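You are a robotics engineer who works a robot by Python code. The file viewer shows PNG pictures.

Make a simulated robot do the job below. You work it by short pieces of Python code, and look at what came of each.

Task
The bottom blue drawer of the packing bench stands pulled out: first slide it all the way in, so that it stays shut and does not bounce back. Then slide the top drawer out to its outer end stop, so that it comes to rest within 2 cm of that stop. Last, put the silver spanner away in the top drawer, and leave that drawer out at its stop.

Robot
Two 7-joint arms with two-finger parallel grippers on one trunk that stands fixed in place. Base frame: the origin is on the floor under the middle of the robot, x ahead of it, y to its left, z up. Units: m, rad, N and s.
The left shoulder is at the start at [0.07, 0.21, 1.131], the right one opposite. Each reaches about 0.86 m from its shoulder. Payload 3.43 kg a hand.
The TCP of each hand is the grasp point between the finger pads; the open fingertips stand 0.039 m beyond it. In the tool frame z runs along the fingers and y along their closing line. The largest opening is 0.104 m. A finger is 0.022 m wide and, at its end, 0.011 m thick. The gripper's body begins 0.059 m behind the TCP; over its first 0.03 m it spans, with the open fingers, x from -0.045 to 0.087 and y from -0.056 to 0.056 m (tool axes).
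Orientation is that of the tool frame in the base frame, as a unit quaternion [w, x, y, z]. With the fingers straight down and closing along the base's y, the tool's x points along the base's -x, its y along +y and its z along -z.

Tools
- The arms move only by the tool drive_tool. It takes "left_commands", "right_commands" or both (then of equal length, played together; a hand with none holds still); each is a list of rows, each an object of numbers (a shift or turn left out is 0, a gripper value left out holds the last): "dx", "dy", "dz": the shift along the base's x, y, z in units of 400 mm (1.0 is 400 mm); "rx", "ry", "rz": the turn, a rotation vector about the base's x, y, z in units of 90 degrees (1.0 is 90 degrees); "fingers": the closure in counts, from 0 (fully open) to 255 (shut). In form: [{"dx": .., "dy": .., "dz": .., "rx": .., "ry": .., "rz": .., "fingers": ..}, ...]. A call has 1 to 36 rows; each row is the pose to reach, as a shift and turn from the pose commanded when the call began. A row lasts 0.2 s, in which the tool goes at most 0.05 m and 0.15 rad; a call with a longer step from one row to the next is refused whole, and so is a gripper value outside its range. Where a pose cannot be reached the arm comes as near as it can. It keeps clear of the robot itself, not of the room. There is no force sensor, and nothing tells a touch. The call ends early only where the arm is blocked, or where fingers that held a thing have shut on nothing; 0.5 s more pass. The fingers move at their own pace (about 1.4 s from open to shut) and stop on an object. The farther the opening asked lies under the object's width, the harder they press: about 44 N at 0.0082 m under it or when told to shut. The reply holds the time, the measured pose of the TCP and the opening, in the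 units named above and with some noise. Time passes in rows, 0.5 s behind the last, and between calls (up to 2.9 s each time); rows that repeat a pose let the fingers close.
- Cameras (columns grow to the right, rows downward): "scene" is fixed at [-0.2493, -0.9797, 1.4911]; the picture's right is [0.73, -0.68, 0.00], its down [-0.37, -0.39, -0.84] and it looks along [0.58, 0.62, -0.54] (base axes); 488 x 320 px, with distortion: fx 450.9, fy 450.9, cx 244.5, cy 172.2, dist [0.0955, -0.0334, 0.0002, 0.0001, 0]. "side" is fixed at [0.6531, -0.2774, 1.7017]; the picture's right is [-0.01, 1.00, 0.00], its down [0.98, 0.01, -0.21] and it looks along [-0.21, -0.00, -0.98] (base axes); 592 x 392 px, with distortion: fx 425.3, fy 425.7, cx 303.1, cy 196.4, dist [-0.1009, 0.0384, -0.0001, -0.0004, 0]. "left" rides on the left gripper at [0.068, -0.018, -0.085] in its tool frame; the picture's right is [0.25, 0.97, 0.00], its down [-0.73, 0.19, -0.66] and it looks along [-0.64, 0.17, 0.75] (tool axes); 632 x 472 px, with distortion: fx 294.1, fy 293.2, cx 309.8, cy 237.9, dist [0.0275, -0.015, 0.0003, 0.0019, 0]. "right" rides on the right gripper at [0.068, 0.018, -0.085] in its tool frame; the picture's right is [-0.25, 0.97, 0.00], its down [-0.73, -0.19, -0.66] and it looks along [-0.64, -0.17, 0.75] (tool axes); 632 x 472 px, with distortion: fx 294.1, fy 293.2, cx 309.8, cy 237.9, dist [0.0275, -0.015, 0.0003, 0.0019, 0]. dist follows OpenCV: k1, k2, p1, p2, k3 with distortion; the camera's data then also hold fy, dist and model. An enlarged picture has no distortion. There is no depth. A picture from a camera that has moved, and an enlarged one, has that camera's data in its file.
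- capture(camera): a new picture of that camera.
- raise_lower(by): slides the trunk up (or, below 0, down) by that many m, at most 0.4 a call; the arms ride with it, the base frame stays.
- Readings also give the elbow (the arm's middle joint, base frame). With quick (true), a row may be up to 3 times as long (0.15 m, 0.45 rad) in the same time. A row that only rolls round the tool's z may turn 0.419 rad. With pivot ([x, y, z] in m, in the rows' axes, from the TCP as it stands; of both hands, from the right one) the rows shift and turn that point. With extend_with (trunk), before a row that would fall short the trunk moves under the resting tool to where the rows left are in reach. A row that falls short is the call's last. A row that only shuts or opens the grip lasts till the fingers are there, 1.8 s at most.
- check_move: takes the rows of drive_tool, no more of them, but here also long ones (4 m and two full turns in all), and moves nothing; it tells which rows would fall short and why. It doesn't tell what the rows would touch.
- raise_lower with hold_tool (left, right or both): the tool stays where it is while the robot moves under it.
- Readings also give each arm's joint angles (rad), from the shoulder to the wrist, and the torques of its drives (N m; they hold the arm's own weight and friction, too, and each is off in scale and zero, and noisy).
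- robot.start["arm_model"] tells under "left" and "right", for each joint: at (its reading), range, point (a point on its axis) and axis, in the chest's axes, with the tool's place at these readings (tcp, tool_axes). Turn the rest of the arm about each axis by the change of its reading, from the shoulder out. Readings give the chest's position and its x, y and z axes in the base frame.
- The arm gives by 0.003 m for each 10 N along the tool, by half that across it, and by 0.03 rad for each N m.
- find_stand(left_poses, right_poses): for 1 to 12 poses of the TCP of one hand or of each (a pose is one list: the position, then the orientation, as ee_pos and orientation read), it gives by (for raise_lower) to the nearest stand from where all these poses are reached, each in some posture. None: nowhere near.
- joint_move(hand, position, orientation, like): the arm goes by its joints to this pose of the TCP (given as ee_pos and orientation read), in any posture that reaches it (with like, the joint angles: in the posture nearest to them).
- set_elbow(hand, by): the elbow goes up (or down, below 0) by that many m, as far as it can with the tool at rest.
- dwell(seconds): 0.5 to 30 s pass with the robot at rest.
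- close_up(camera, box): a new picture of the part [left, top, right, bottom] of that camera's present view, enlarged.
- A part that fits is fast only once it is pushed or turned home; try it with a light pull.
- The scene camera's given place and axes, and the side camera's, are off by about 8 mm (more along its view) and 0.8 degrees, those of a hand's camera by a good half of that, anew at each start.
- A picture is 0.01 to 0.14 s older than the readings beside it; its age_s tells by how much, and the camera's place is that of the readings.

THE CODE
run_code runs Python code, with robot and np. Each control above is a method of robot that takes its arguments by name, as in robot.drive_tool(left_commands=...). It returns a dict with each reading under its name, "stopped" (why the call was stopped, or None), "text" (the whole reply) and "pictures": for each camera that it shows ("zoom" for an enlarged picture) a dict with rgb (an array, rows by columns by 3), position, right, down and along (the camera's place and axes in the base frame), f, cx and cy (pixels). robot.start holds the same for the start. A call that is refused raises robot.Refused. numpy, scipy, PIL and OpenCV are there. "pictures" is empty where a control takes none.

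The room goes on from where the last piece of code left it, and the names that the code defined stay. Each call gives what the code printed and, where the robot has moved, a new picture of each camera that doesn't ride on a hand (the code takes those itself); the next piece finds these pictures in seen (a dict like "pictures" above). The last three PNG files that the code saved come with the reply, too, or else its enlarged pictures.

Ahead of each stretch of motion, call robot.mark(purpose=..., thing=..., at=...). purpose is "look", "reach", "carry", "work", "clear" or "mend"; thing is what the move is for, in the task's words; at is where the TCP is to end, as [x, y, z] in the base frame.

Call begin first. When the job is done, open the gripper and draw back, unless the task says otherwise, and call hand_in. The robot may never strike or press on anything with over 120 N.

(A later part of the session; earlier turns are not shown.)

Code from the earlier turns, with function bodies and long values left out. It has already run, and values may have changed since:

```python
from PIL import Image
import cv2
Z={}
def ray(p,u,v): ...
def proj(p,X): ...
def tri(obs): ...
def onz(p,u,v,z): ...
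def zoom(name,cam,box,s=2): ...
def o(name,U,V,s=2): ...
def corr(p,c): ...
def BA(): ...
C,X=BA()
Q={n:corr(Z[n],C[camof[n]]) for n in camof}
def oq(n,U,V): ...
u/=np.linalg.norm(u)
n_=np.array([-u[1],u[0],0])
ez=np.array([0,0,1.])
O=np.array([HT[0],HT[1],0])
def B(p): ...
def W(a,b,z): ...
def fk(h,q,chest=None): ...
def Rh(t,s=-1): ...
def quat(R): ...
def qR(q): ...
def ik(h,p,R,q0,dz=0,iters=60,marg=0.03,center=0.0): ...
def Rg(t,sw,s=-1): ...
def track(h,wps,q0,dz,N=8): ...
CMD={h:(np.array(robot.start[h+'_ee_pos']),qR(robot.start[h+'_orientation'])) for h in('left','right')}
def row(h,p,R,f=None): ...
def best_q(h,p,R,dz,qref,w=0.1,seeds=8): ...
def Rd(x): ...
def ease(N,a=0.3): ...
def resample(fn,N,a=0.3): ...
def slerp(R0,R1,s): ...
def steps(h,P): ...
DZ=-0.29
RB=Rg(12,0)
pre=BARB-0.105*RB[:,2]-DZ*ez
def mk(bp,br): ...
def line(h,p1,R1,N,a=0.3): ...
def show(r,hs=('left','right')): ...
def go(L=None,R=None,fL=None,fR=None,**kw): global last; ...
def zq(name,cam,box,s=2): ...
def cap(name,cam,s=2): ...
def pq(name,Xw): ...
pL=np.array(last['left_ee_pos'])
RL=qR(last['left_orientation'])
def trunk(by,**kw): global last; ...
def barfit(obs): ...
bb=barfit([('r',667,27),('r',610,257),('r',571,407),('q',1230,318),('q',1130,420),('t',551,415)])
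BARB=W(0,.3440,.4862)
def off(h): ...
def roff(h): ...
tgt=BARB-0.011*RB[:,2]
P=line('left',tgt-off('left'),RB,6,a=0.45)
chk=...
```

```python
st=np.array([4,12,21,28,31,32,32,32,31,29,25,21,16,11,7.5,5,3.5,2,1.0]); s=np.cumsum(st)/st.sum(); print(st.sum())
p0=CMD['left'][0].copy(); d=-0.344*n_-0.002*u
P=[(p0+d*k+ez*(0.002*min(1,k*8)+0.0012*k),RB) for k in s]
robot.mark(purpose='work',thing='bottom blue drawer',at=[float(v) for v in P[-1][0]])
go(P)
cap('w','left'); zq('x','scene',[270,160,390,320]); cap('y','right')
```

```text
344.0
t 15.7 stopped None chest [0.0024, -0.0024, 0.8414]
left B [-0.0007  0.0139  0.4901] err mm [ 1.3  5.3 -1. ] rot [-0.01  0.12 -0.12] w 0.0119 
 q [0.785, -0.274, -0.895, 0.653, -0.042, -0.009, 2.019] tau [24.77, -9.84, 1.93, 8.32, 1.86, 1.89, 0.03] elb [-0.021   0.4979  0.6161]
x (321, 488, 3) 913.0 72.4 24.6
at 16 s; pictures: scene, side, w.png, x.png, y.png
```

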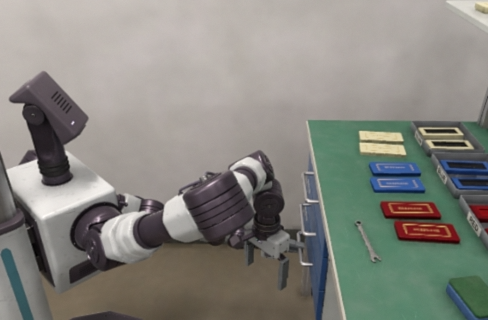

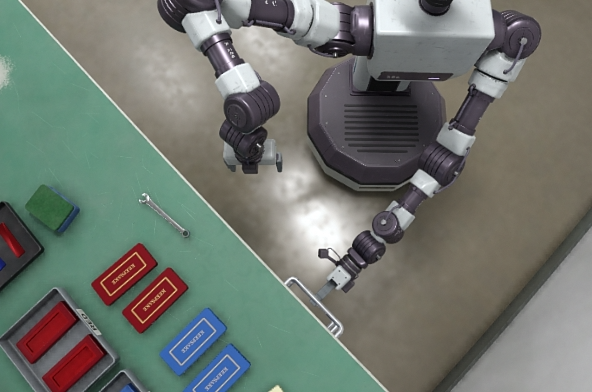

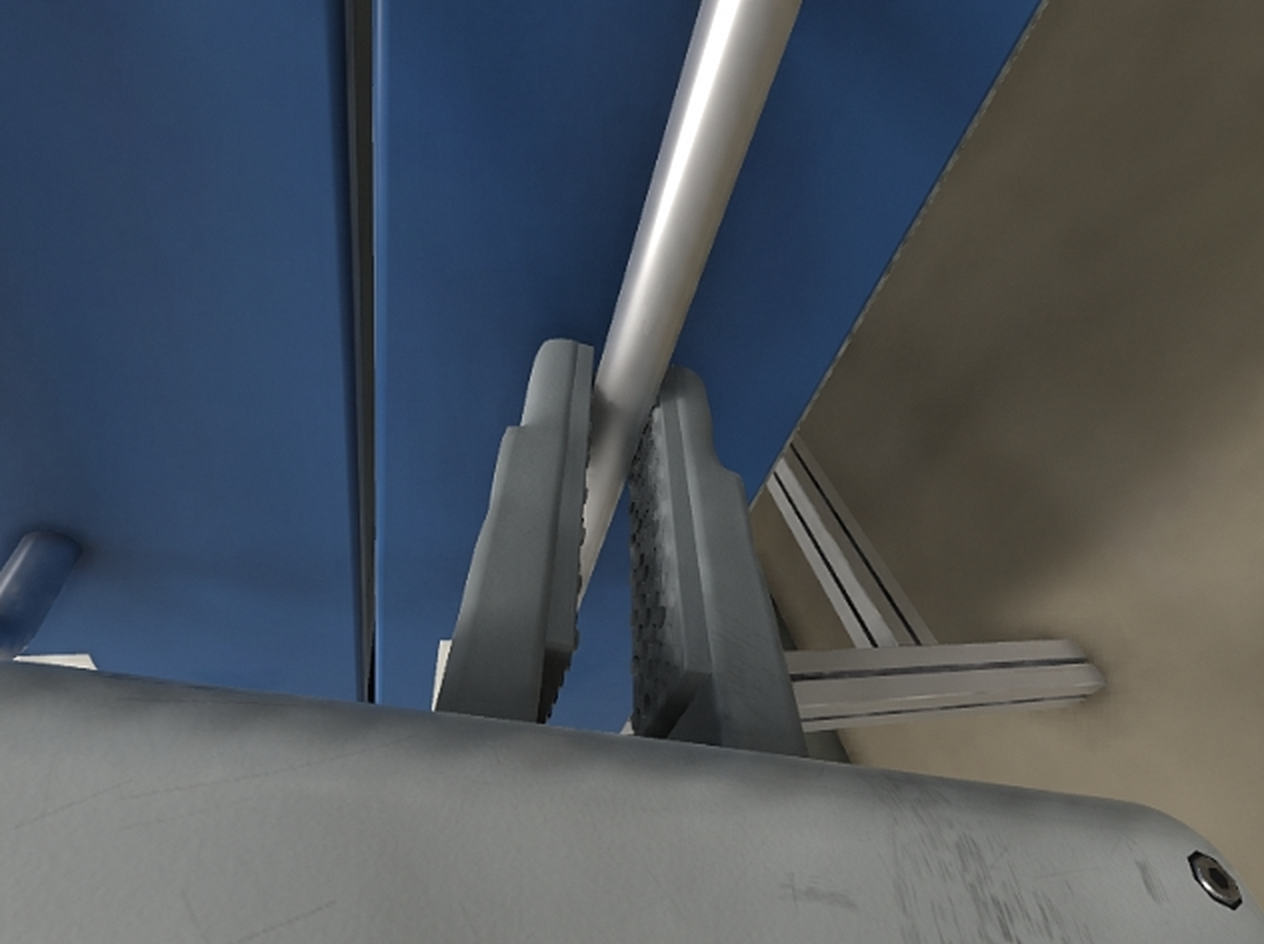

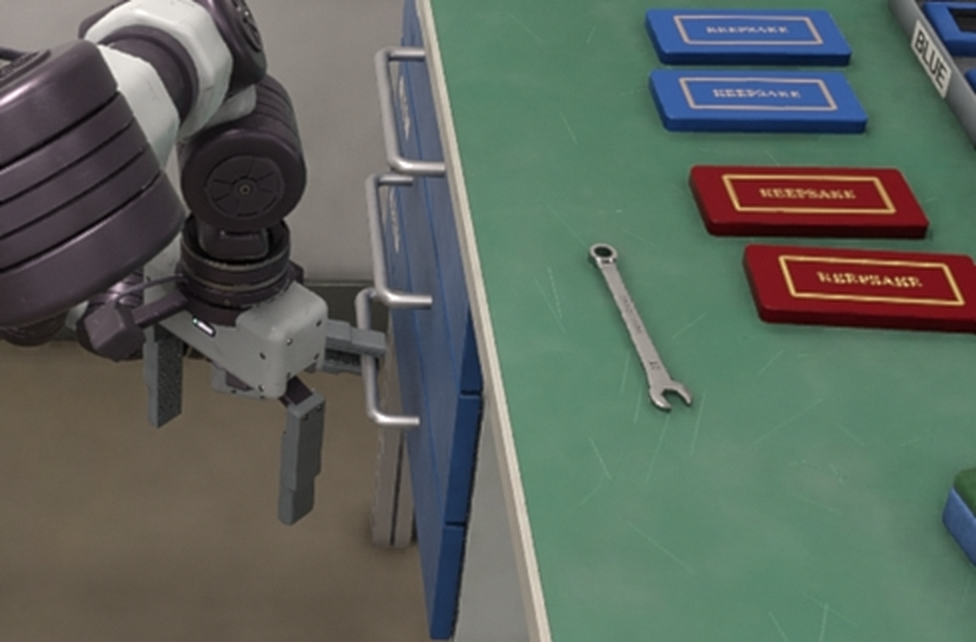

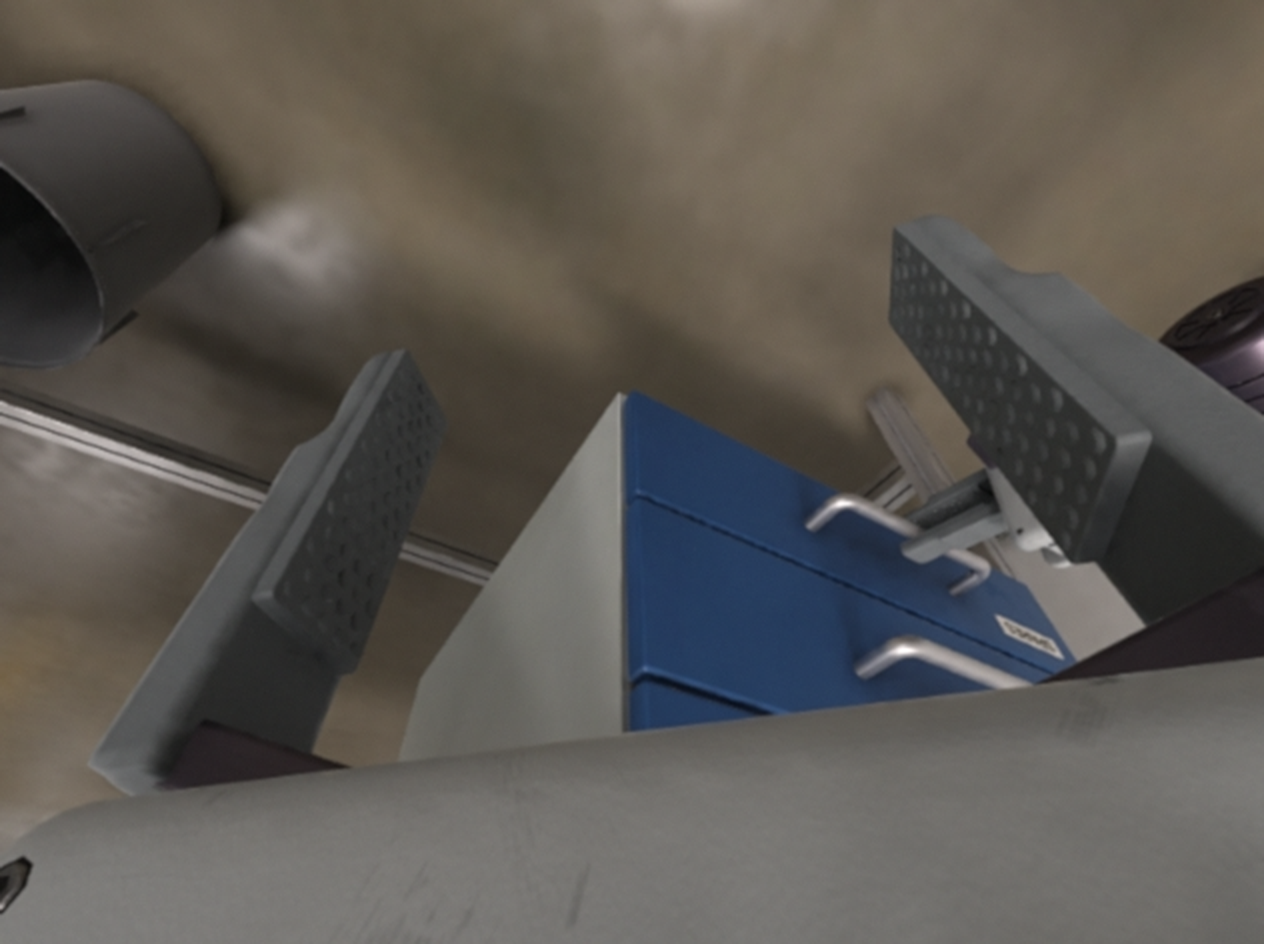

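```python
zq('x2','scene',[290,255,360,320]); zq('y2','right',[270,185,370,365])
TB=B(last['left_ee_pos']); print(TB)
```

```text
x2 (321, 488, 3) 2252.7 -154.3 -409.8
y2 (472, 632, 3) 772.2 289.3 139.2
[-0.0007  0.0139  0.4901]
at 16 s; pictures: x2.png, y2.png
```

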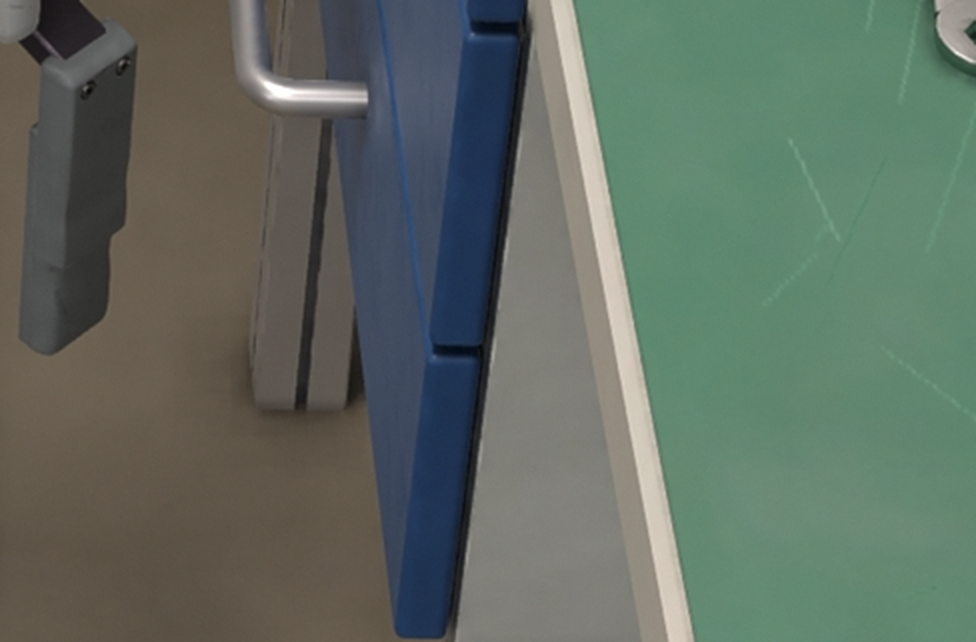

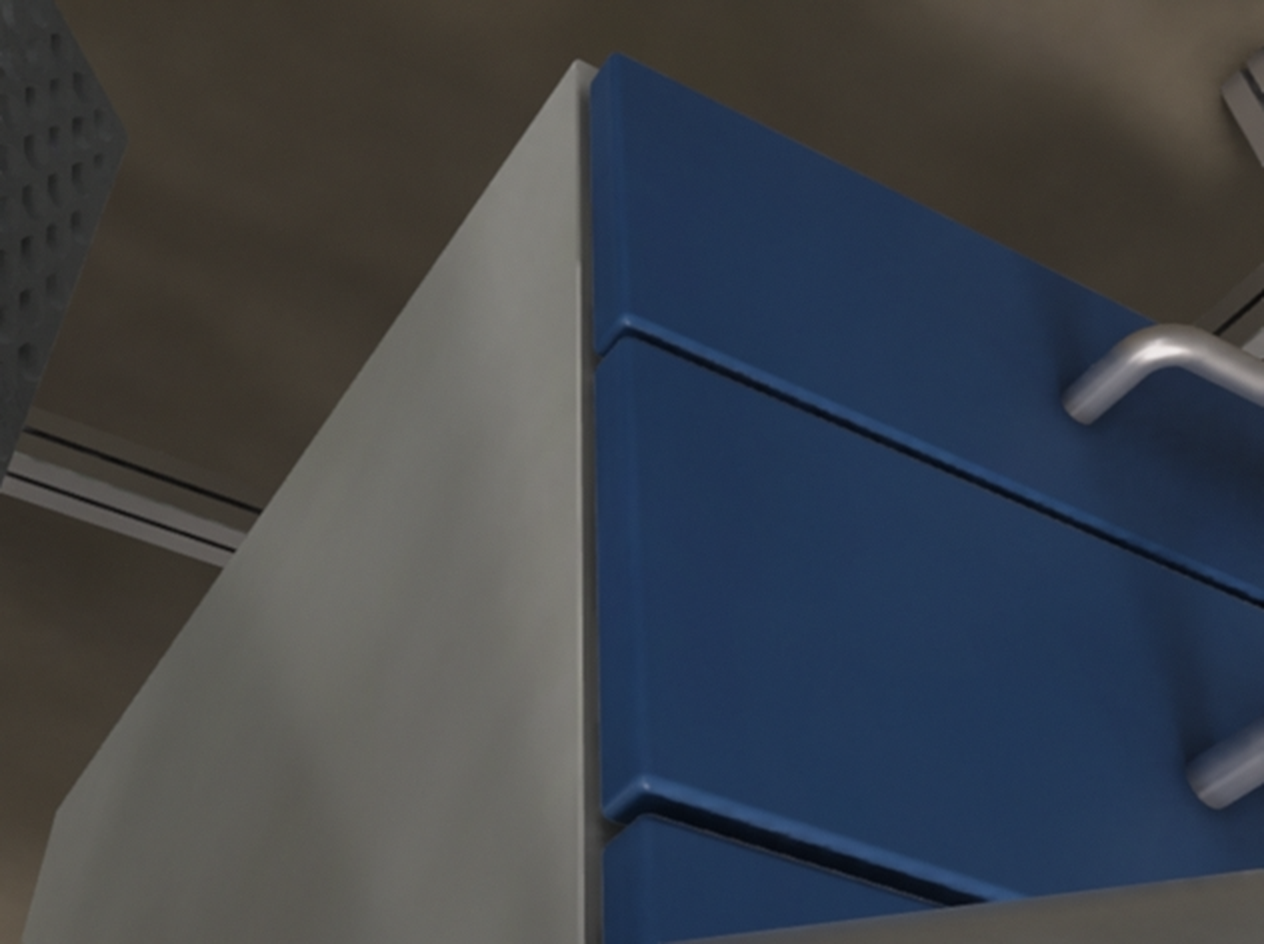

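```python
p0=CMD['left'][0].copy(); p1=p0-0.068*RB[:,2]
robot.mark(purpose='clear',thing='bottom blue drawer',at=[float(v) for v in p1])
go([(p0,RB)]+line('left',p1,RB,5,a=0.45),fL=160)
assert last['left_gripper_width']>0.033 and not last['stopped']
robot.mark(purpose='reach',thing='handle of the top drawer',at=[float(v) for v in p1+0.243*ez])
trunk(0.243)
cap('r2','left'); zq('s2','scene',[250,150,370,320]); zq('t2','side',[260,230,400,350])
for nm in ('r2','s2','t2'): print(nm,pq(nm,[W(a,.0032,.7335) for a in (-.06,0,.06)]).tolist())
```

```text
t 17.9 stopped None chest [0.0023, -0.0025, 0.8396]
left B [-0.0019  0.0781  0.5048] err mm [ 0.1  3.  -0.5] rot [-0.09 -0.1   0.02] w 0.0382 
 q [0.6, -0.066, -0.89, 1.183, -0.059, -0.264, 1.998] tau [18.27, -5.48, 2.81, 6.32, 1.15, 1.36, 0.06] elb [0.0048 0.573  0.5616]
t 21.4 stopped None chest [0.0026, -0.0015, 1.0838]
left B [-0.0021  0.0757  0.7478] err mm [-0.1  0.6 -1.7] rot [-0.09  0.09 -0.14] w 0.0382 
 q [0.606, -0.061, -0.904, 1.183, -0.052, -0.26, 2.011] tau [18.45, -4.99, 2.77, 7.11, 1.11, 1.24, 0.03] elb [0.0067 0.5763 0.8072]
right B [-0.3387  0.1245  0.9669] err mm [-1.4  1.9 -0.5] rot [0.11 0.   0.  ] w 0.1039 
 q [-0.209, 2.227, 0.26, 2.182, -1.166, 0.51, 2.447] tau [9.22, 11.68, 5.56, -3.45, -0.18, 0.12, 0.04] elb [-0.5509  0.2168  1.2979]
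s2 (321, 488, 3) 858.9 120.1 42.2
t2 (393, 592, 3) 1360.2 207.9 -107.5
r2 [[670.0, 45.0], [601.0, 304.0], [559.0, 464.0]]
s2 [[473.0, 180.0], [467.0, 139.0], [462.0, 100.0]]
t2 [[391.0, 341.0], [512.0, 467.0], [635.0, 595.0]]
at 21 s; pictures: scene, side, r2.png, s2.png, t2.png
```

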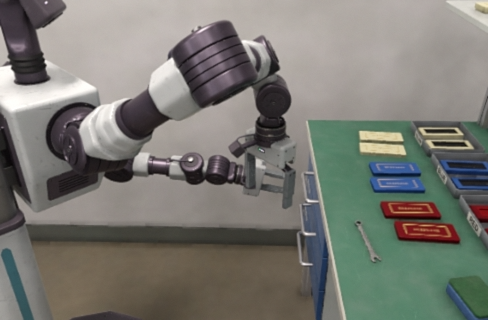

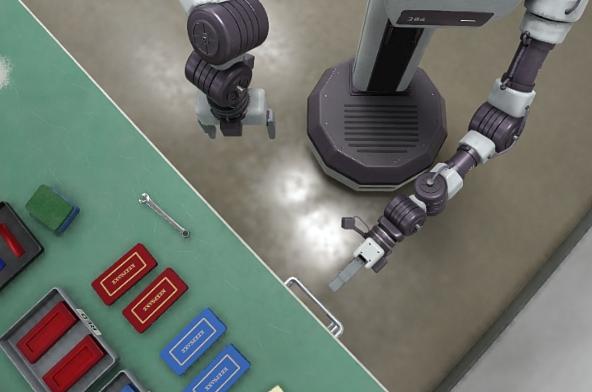

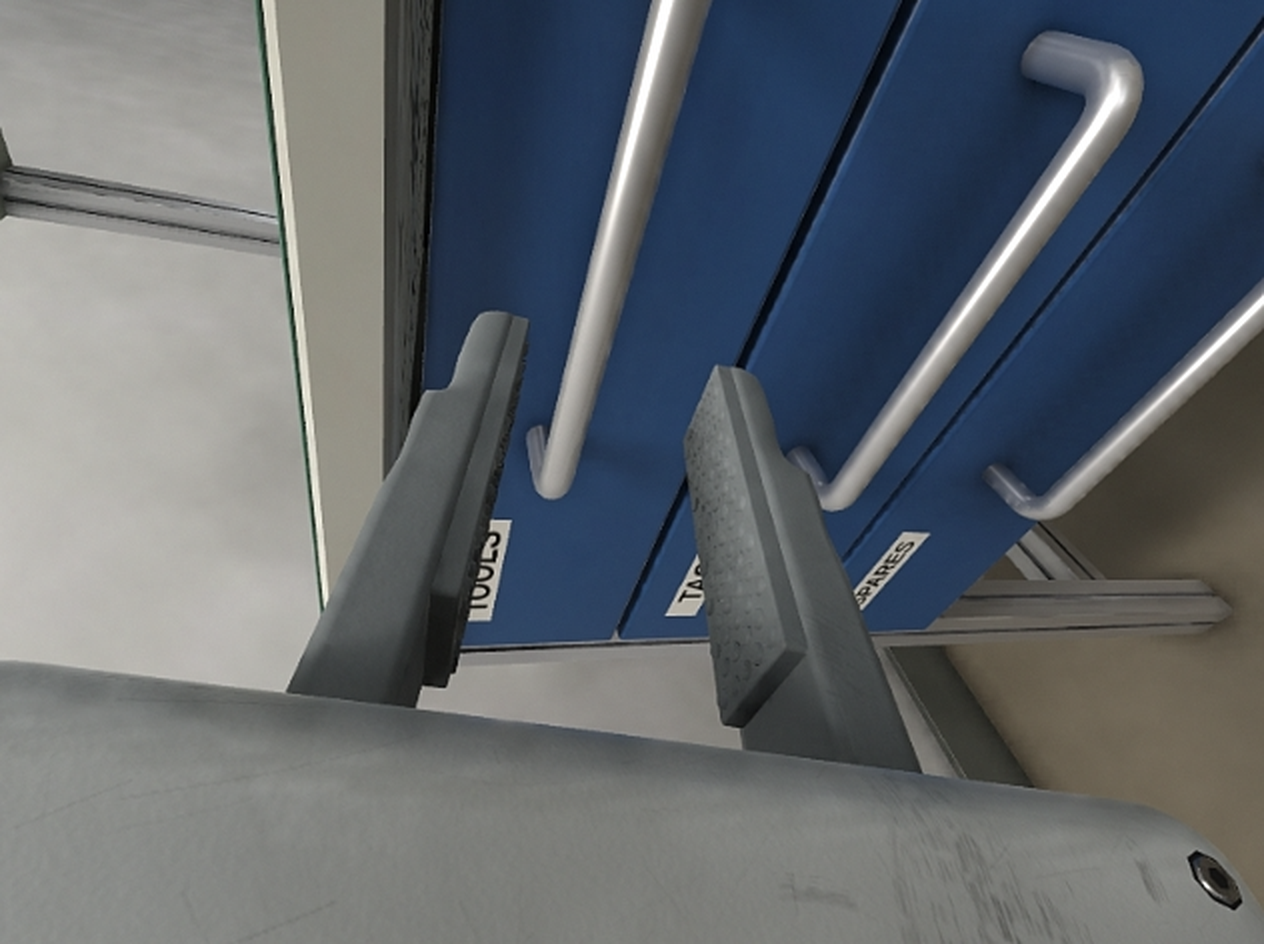

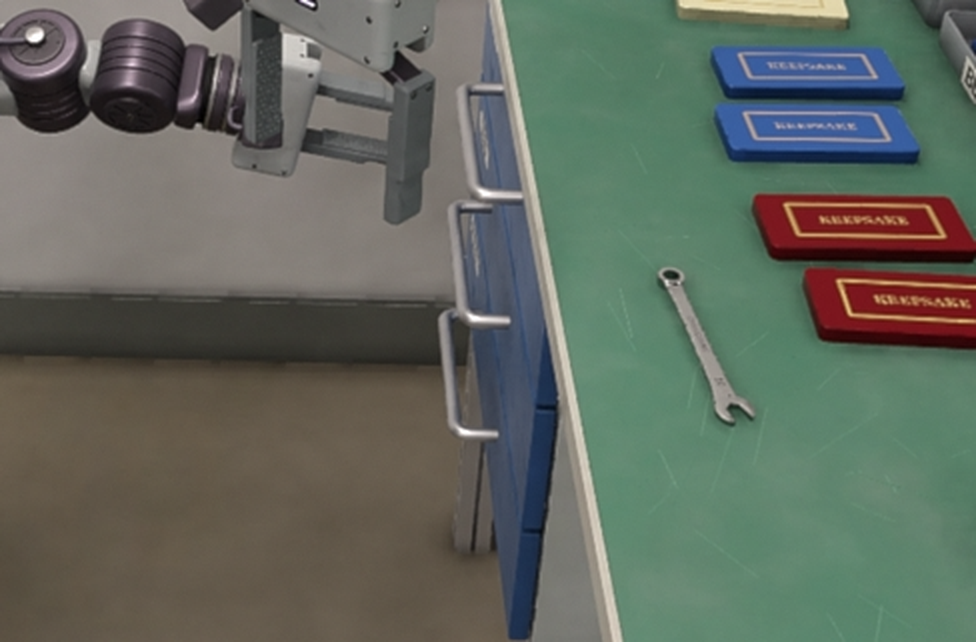

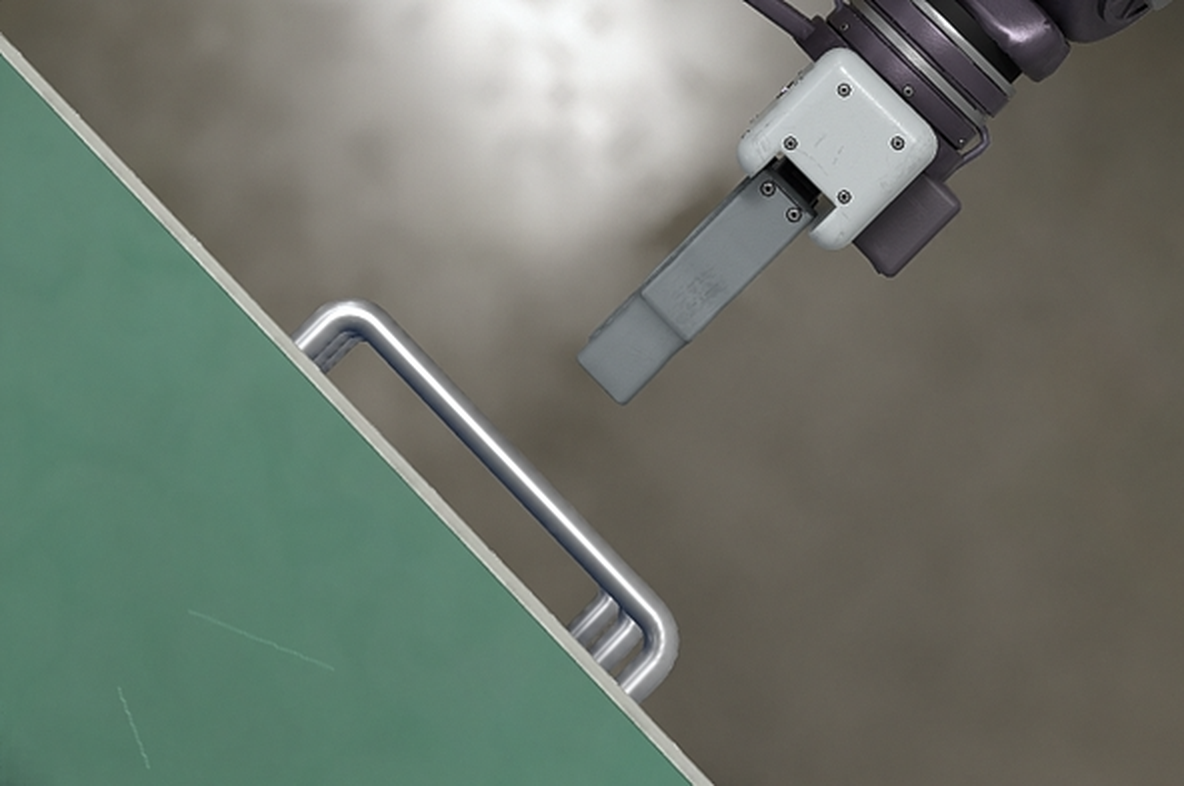

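```python
tgt=W(-0.001,0.0105,0.7370)
P=line('left',tgt-off('left'),RB,5,a=0.45)
chk=robot.check_move(left_commands=[row('left',*a) for a in P]+[row('left',P[-1][0]+d*n_,RB) for d in (.1,.2,.3,.35,.4,.45)])['text']; print(chk)
assert 'every row' in chk
robot.mark(purpose='reach',thing='handle of the top drawer',at=[float(v) for v in tgt])
go(P+[P[-1]],fL=[160]*4+[180,255])
T0=B(last['left_ee_pos']); cap('u2','left'); zq('v2','side',[260,230,400,350])
assert 0.010<last['left_gripper_width']<0.014 and abs(off('left')[2])<0.005
st=np.array([3,8,15,22,28,31,32,32,32,31,28,24,20,15,11,7.5,4.5,2.5,1.5]); s=np.cumsum(st)/st.sum()
p0=CMD['left'][0].copy(); d=0.348*n_+0.0015*u
P=[(p0+d*k-ez*0.0005*k,RB) for k in s]
robot.mark(purpose='work',thing='top drawer',at=[float(v) for v in P[-1][0]])
go(P); print('travel',B(last['left_ee_pos'])-T0)
cap('w2','left'); zq('x3','side',[230,100,500,390])
```

```text
every row is in reach
t 24.5 stopped None chest [0.0057, -0.0035, 1.0847]
left B [-0.0011  0.0108  0.7367] err mm [-0.2  0.9 -2. ] rot [ 0.08  0.33 -0.11] w 0.0123 
 q [0.778, -0.272, -0.871, 0.677, -0.054, -0.028, 1.997] tau [29.04, -10.14, 4.03, 12.27, 3.05, 3.65, 0.01] elb [-0.0222  0.5032  0.8573]
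v2 (393, 592, 3) 1360.2 207.9 -107.5
t 28.7 stopped None chest [0.0077, -0.0041, 1.085]
left B [-0.0005  0.3516  0.7359] err mm [-1.1 -6.3 -2.3] rot [ 0.08  0.33 -0.11] w 0.0123 
 q [0.079, 0.564, -0.857, 2.082, 0.038, -0.36, 1.995] tau [11.38, 6.17, 7.37, 14.17, 3.37, 3.86, 0.06] elb [0.0392 0.8472 0.7752]
travel [ 0.0006  0.3408 -0.0008]
x3 (393, 592, 3) 556.4 210.8 129.2
at 29 s; pictures: scene, side, v2.png, w2.png, x3.png
```

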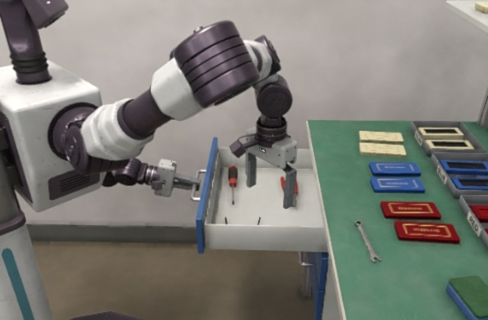

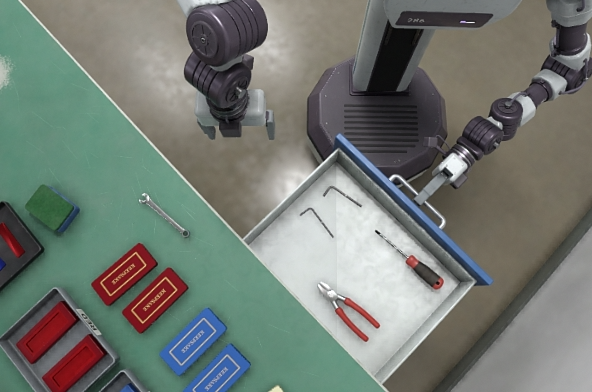

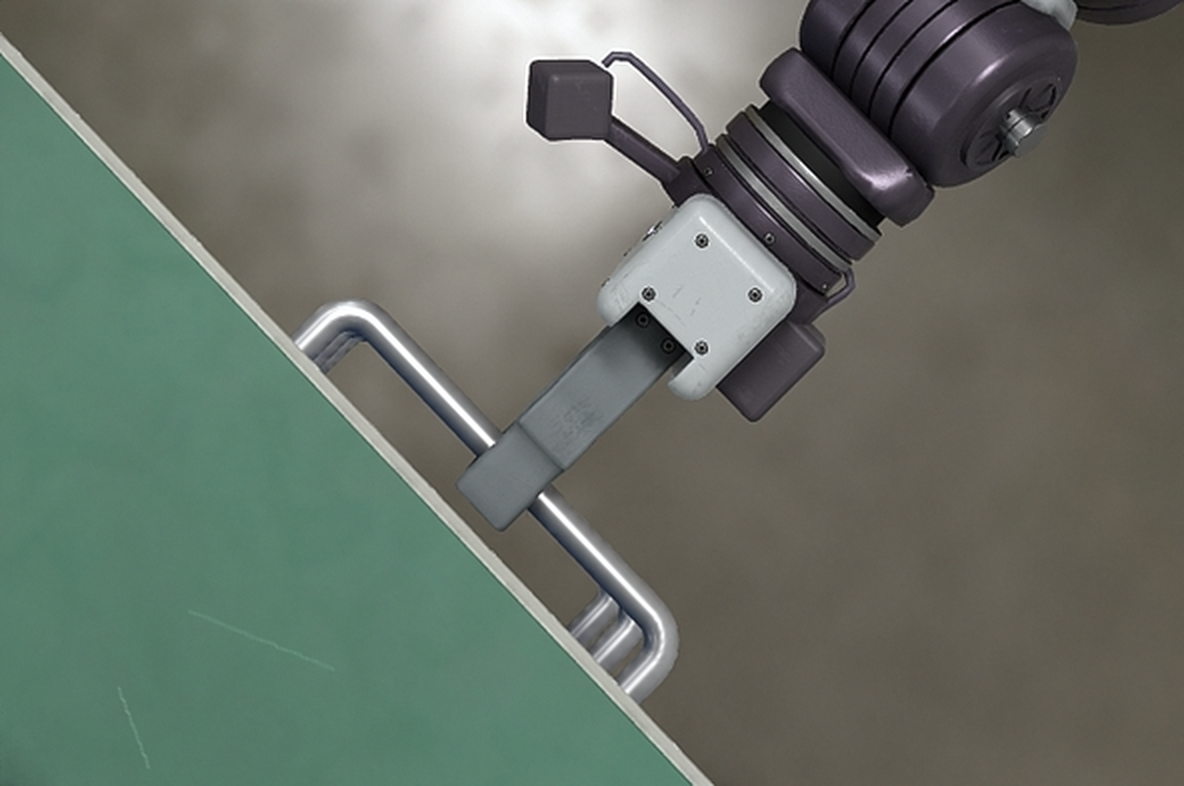

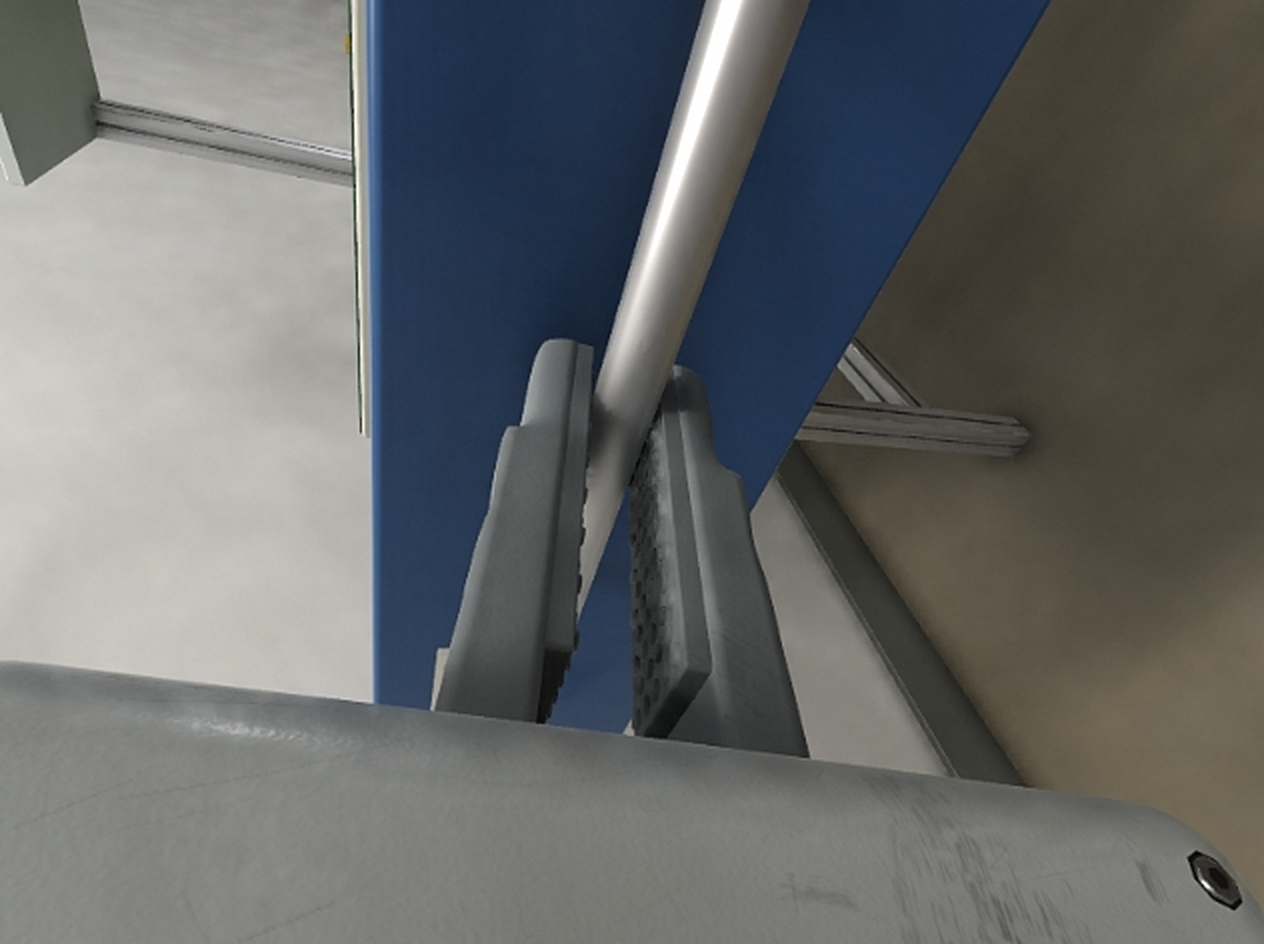

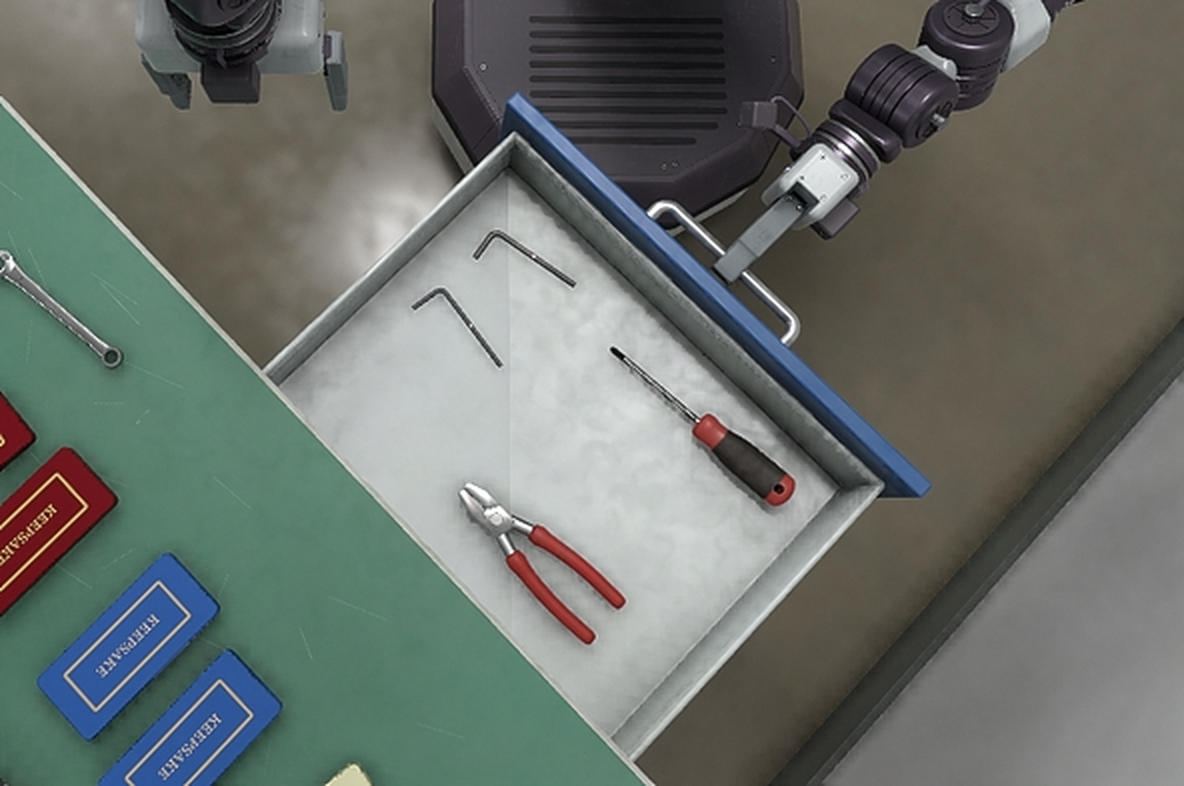

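```python
P=line('left',CMD['left'][0]+0.005*n_,RB,2)
robot.mark(purpose='work',thing='top drawer',at=[float(v) for v in P[-1][0]])
go(P); print('travel',B(last['left_ee_pos'])-T0)
zq('x4','side',[230,100,500,390])
a=cv2.cvtColor(Z['x3']['rgb'],cv2.COLOR_RGB2GRAY)[100:330,200:420].astype(np.float32); b=cv2.cvtColor(Z['x4']['rgb'],cv2.COLOR_RGB2GRAY)[100:330,200:420].astype(np.float32)
print('drawer shift px',cv2.phaseCorrelate(a,b))
zq('s4','scene',[185,130,335,260]); cap('y4','right')
```

```text
t 29.5 stopped None chest [0.0081, -0.0044, 1.0849]
left B [-0.0002  0.3545  0.7383] err mm [-0.8 -8.4  0.1] rot [-0.15 -0.01 -0.25] w 0.0123 
 q [0.07, 0.574, -0.855, 2.089, 0.04, -0.351, 1.997] tau [9.23, 7.73, 6.84, 14.34, 3.34, 3.54, 0.03] elb [0.0391 0.8521 0.7777]
travel [0.0009 0.3437 0.0016]
x4 (393, 592, 3) 556.4 210.8 129.2
drawer shift px ((0.5365050152245203, -0.03175382038725161), 0.9989233535484031)
s4 (321, 488, 3) 1116.7 205.9 104.3
at 30 s; pictures: scene, side, x4.png, s4.png, y4.png
```

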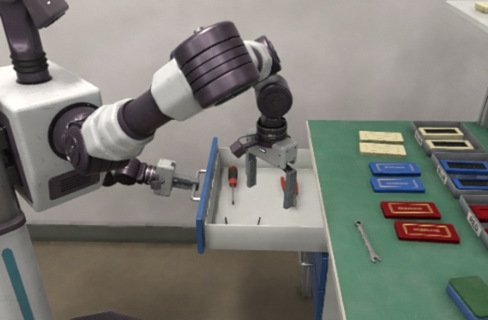

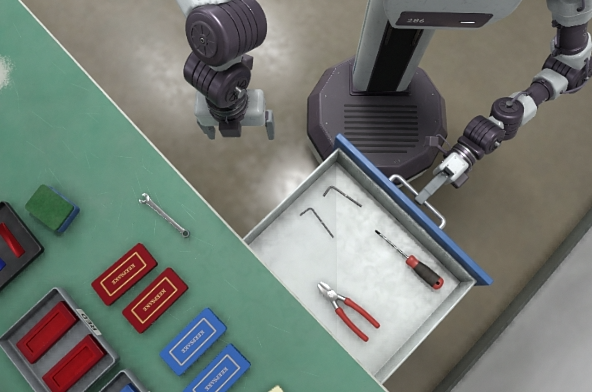

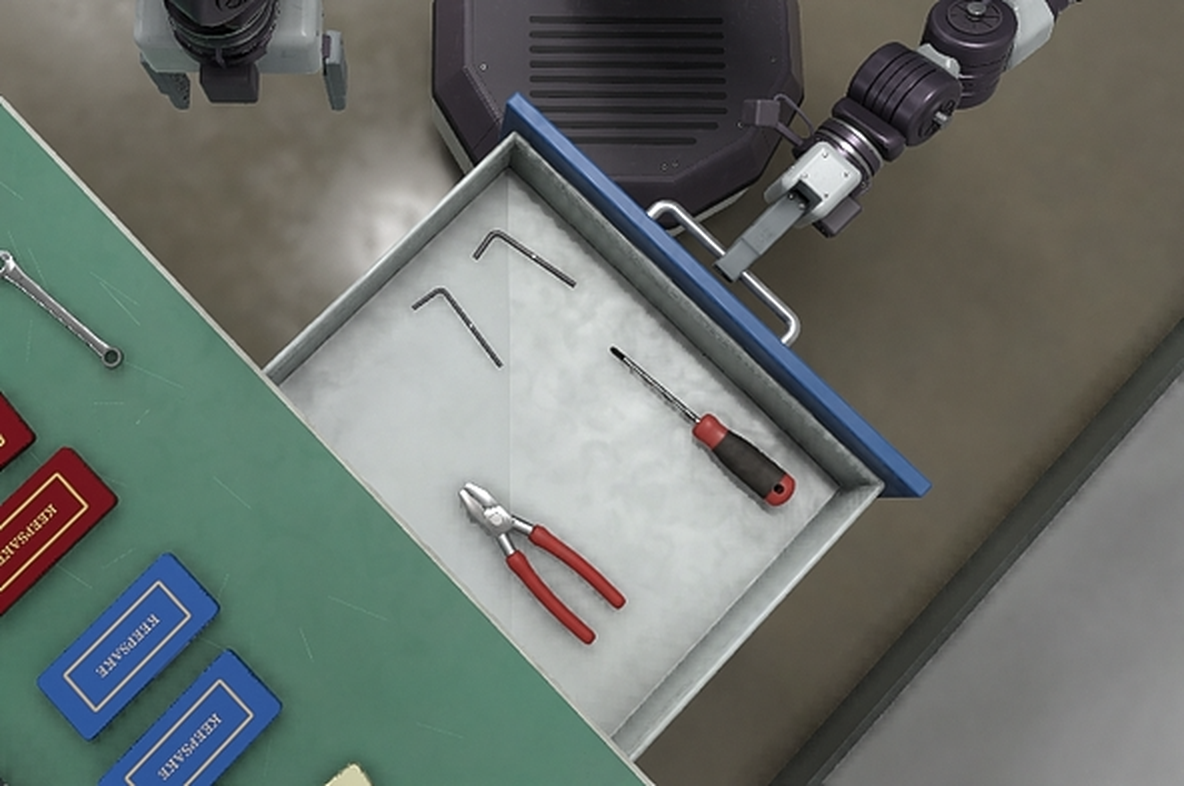

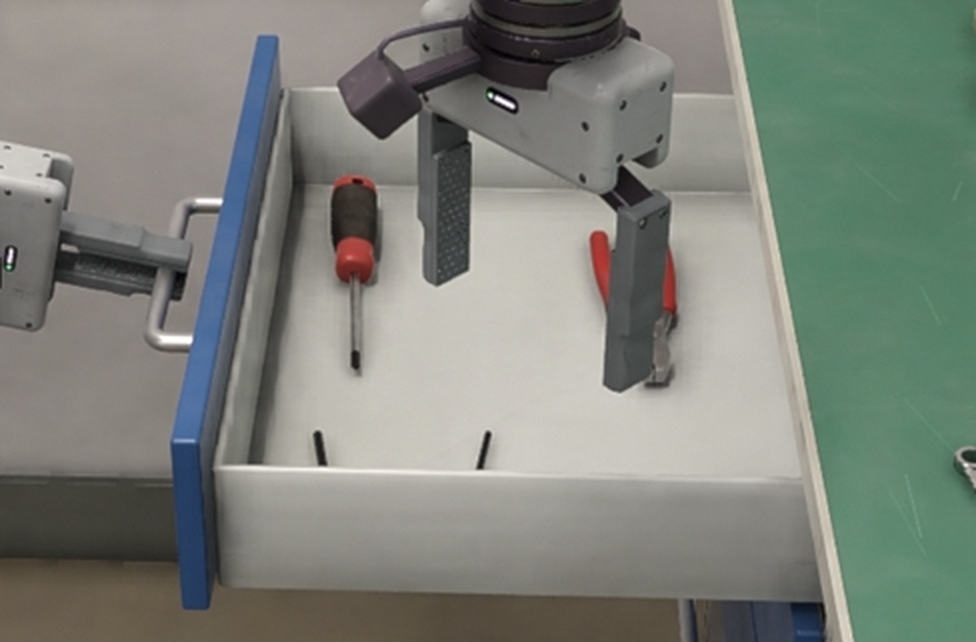

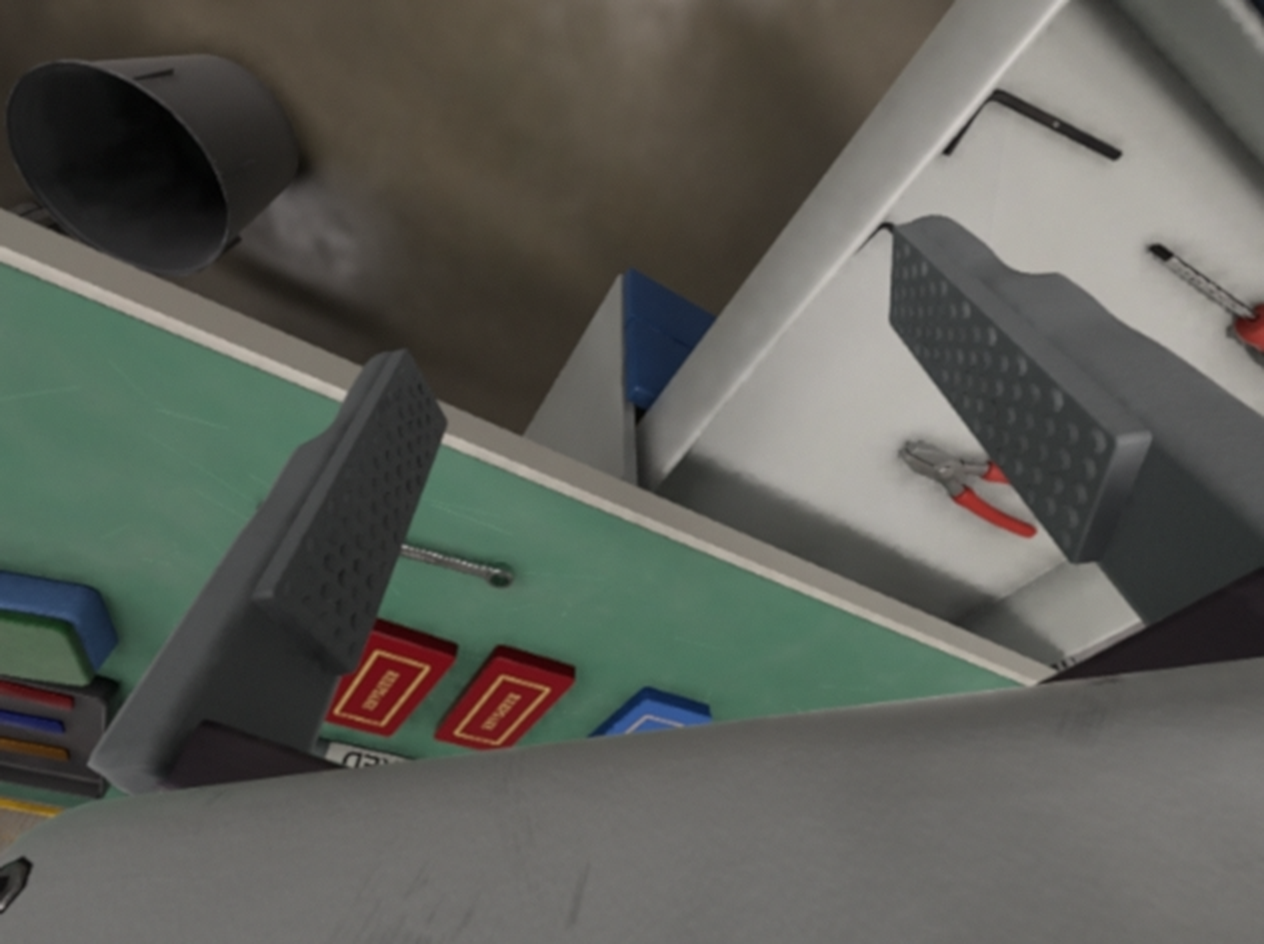

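```python
def tq(*obs):
    Xw,e=tri([oq(*a) for a in obs]); return B(Xw),e
print('key1 end',tq(('x4',574,285),('s4',318,433),('y4',1118,155)))
print('key2 end',tq(('x4',500,365),('s4',488,434)))
print('key1 short',tq(('x4',476,258),('y4',948,152)))
print('driver tip',tq(('x4',613,349),('s4',355,367),('y4',1151,247)))
for nm,a in dict(k2a=(413,308),k2b=(441,289),k2c=(500,365),pl_tip=(465,485),pl_h=(503,505),pl_a=(570,552),pl_b=(625,604),pl_c=(590,641),sd=(695,430),sd2=(770,503),floorFN=(509,170),floorFF=(836,488),floorB=(622,740)).items(): print(nm,B(onz(*oq('x4',*a),0.672)))
print('wall top',tq(('x4',513,133),('s4',217,467)),tq(('x4',882,487),('s4',286,88)))
print('ring',tq(('e',749,570),('h',551,284),('y4',502,577),('c',613,386)))
# scratches on the mat give its height
print('scratch',tq(('e',710,298),('h',436,115)),tq(('e',852,450),('h',584,187)),tq(('e',1018,686),('h',745,292)),tq(('e',673,259),('h',396,96)),tq(('d',322,485),('h',860,424)),tq(('d',450,535),('h',946,451)))
print('shaft',[B(onz(*oq('e',*a),0.823)) for a in [(535,420),(565,382),(356,278),(395,224),(712,567),(745,533)]])
# closed fingertip reach from the left hand camera
pL=np.array(last['left_ee_pos']); RL=qR(last['left_orientation']); cap('w3','left')
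for e in (0.024,0.026,0.028,0.030): print(e,pq('w3',[pL+RL@[.0103,sy*.0061,e] for sy in(-1,1)]).tolist())
zq('w4','left',[250,150,390,260]); zq('s5','scene',[345,210,395,270])
for e in (0.024,0.026,0.028,0.030): print(e,pq('w4',[pL+RL@[.0103,sy*.0061,e] for sy in(-1,1)]).tolist())
```

```text
key1 end (array([-0.0863,  0.243 ,  0.6725]), [0.0005, 0.001, 0.0015])
key2 end (array([-0.0822,  0.1388,  0.6709]), [0.0003, 0.0003])
key1 short (array([-0.1696,  0.1964,  0.671 ]), [0.0012, 0.0012])
driver tip (array([-0.0188,  0.224 ,  0.6742]), [0.0004, 0.0006, 0.0004])
k2a [-0.1772  0.1187  0.672 ]
k2b [-0.1717  0.1503  0.672 ]
k2c [-0.0821  0.1389  0.672 ]
pl_tip [-0.0275  0.0383  0.672 ]
pl_h [0.0093 0.0504 0.672 ]
pl_a [0.0805 0.064  0.672 ]
pl_b [0.1459 0.0666 0.672 ]
pl_c [0.1458 0.0217 0.672 ]
sd [0.0856 0.2242 0.672 ]
sd2 [0.1777 0.2244 0.672 ]
floorFN [-0.2087  0.2793  0.672 ]
floorFF [0.2109 0.2772 0.672 ]
floorB [ 0.222  -0.0178  0.672 ]
wall top (array([-0.2188,  0.2863,  0.7477]), [0.0001, 0.0001]) (array([0.2189, 0.2855, 0.7462]), [0.0004, 0.0004])
ring (array([-0.2968, -0.096 ,  0.8252]), [0.0012, 0.0013, 0.0029, 0.0014])
scratch (array([-0.3509, -0.0637,  0.8198]), [0.0001, 0.0001]) (array([-0.3037, -0.0638,  0.8196]), [0.0001, 0.0001]) (array([-0.2402, -0.0726,  0.8194]), [0.0003, 0.0003]) (array([-0.3629, -0.0636,  0.8203]), [0.0, 0.0]) (array([-0.0692, -0.1445,  0.7126]), [0.041, 0.041]) (array([-0.0228, -0.1269,  0.7207]), [0.0475, 0.0475])
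shaft [array([-0.356 , -0.1084,  0.823 ]), array([-0.3578, -0.0982,  0.823 ]), array([-0.4075, -0.1159,  0.823 ]), array([-0.4108, -0.1019,  0.823 ]), array([-0.3047, -0.102 ,  0.823 ]), array([-0.3053, -0.0921,  0.823 ])]
0.024 [[586.0, 352.0], [645.0, 366.0]]
0.026 [[587.0, 347.0], [645.0, 361.0]]
0.028 [[587.0, 342.0], [645.0, 356.0]]
0.03 [[587.0, 338.0], [644.0, 351.0]]
w4 (472, 632, 3) 1261.5 272.9 377.2
s5 (321, 488, 3) 2430.3 -425.8 -201.6
0.024 [[400.0, 221.0], [654.0, 281.0]]
0.026 [[402.0, 200.0], [653.0, 259.0]]
0.028 [[404.0, 179.0], [651.0, 238.0]]
0.03 [[405.0, 158.0], [650.0, 217.0]]
at 30 s; pictures: w3.png, w4.png, s5.png
```

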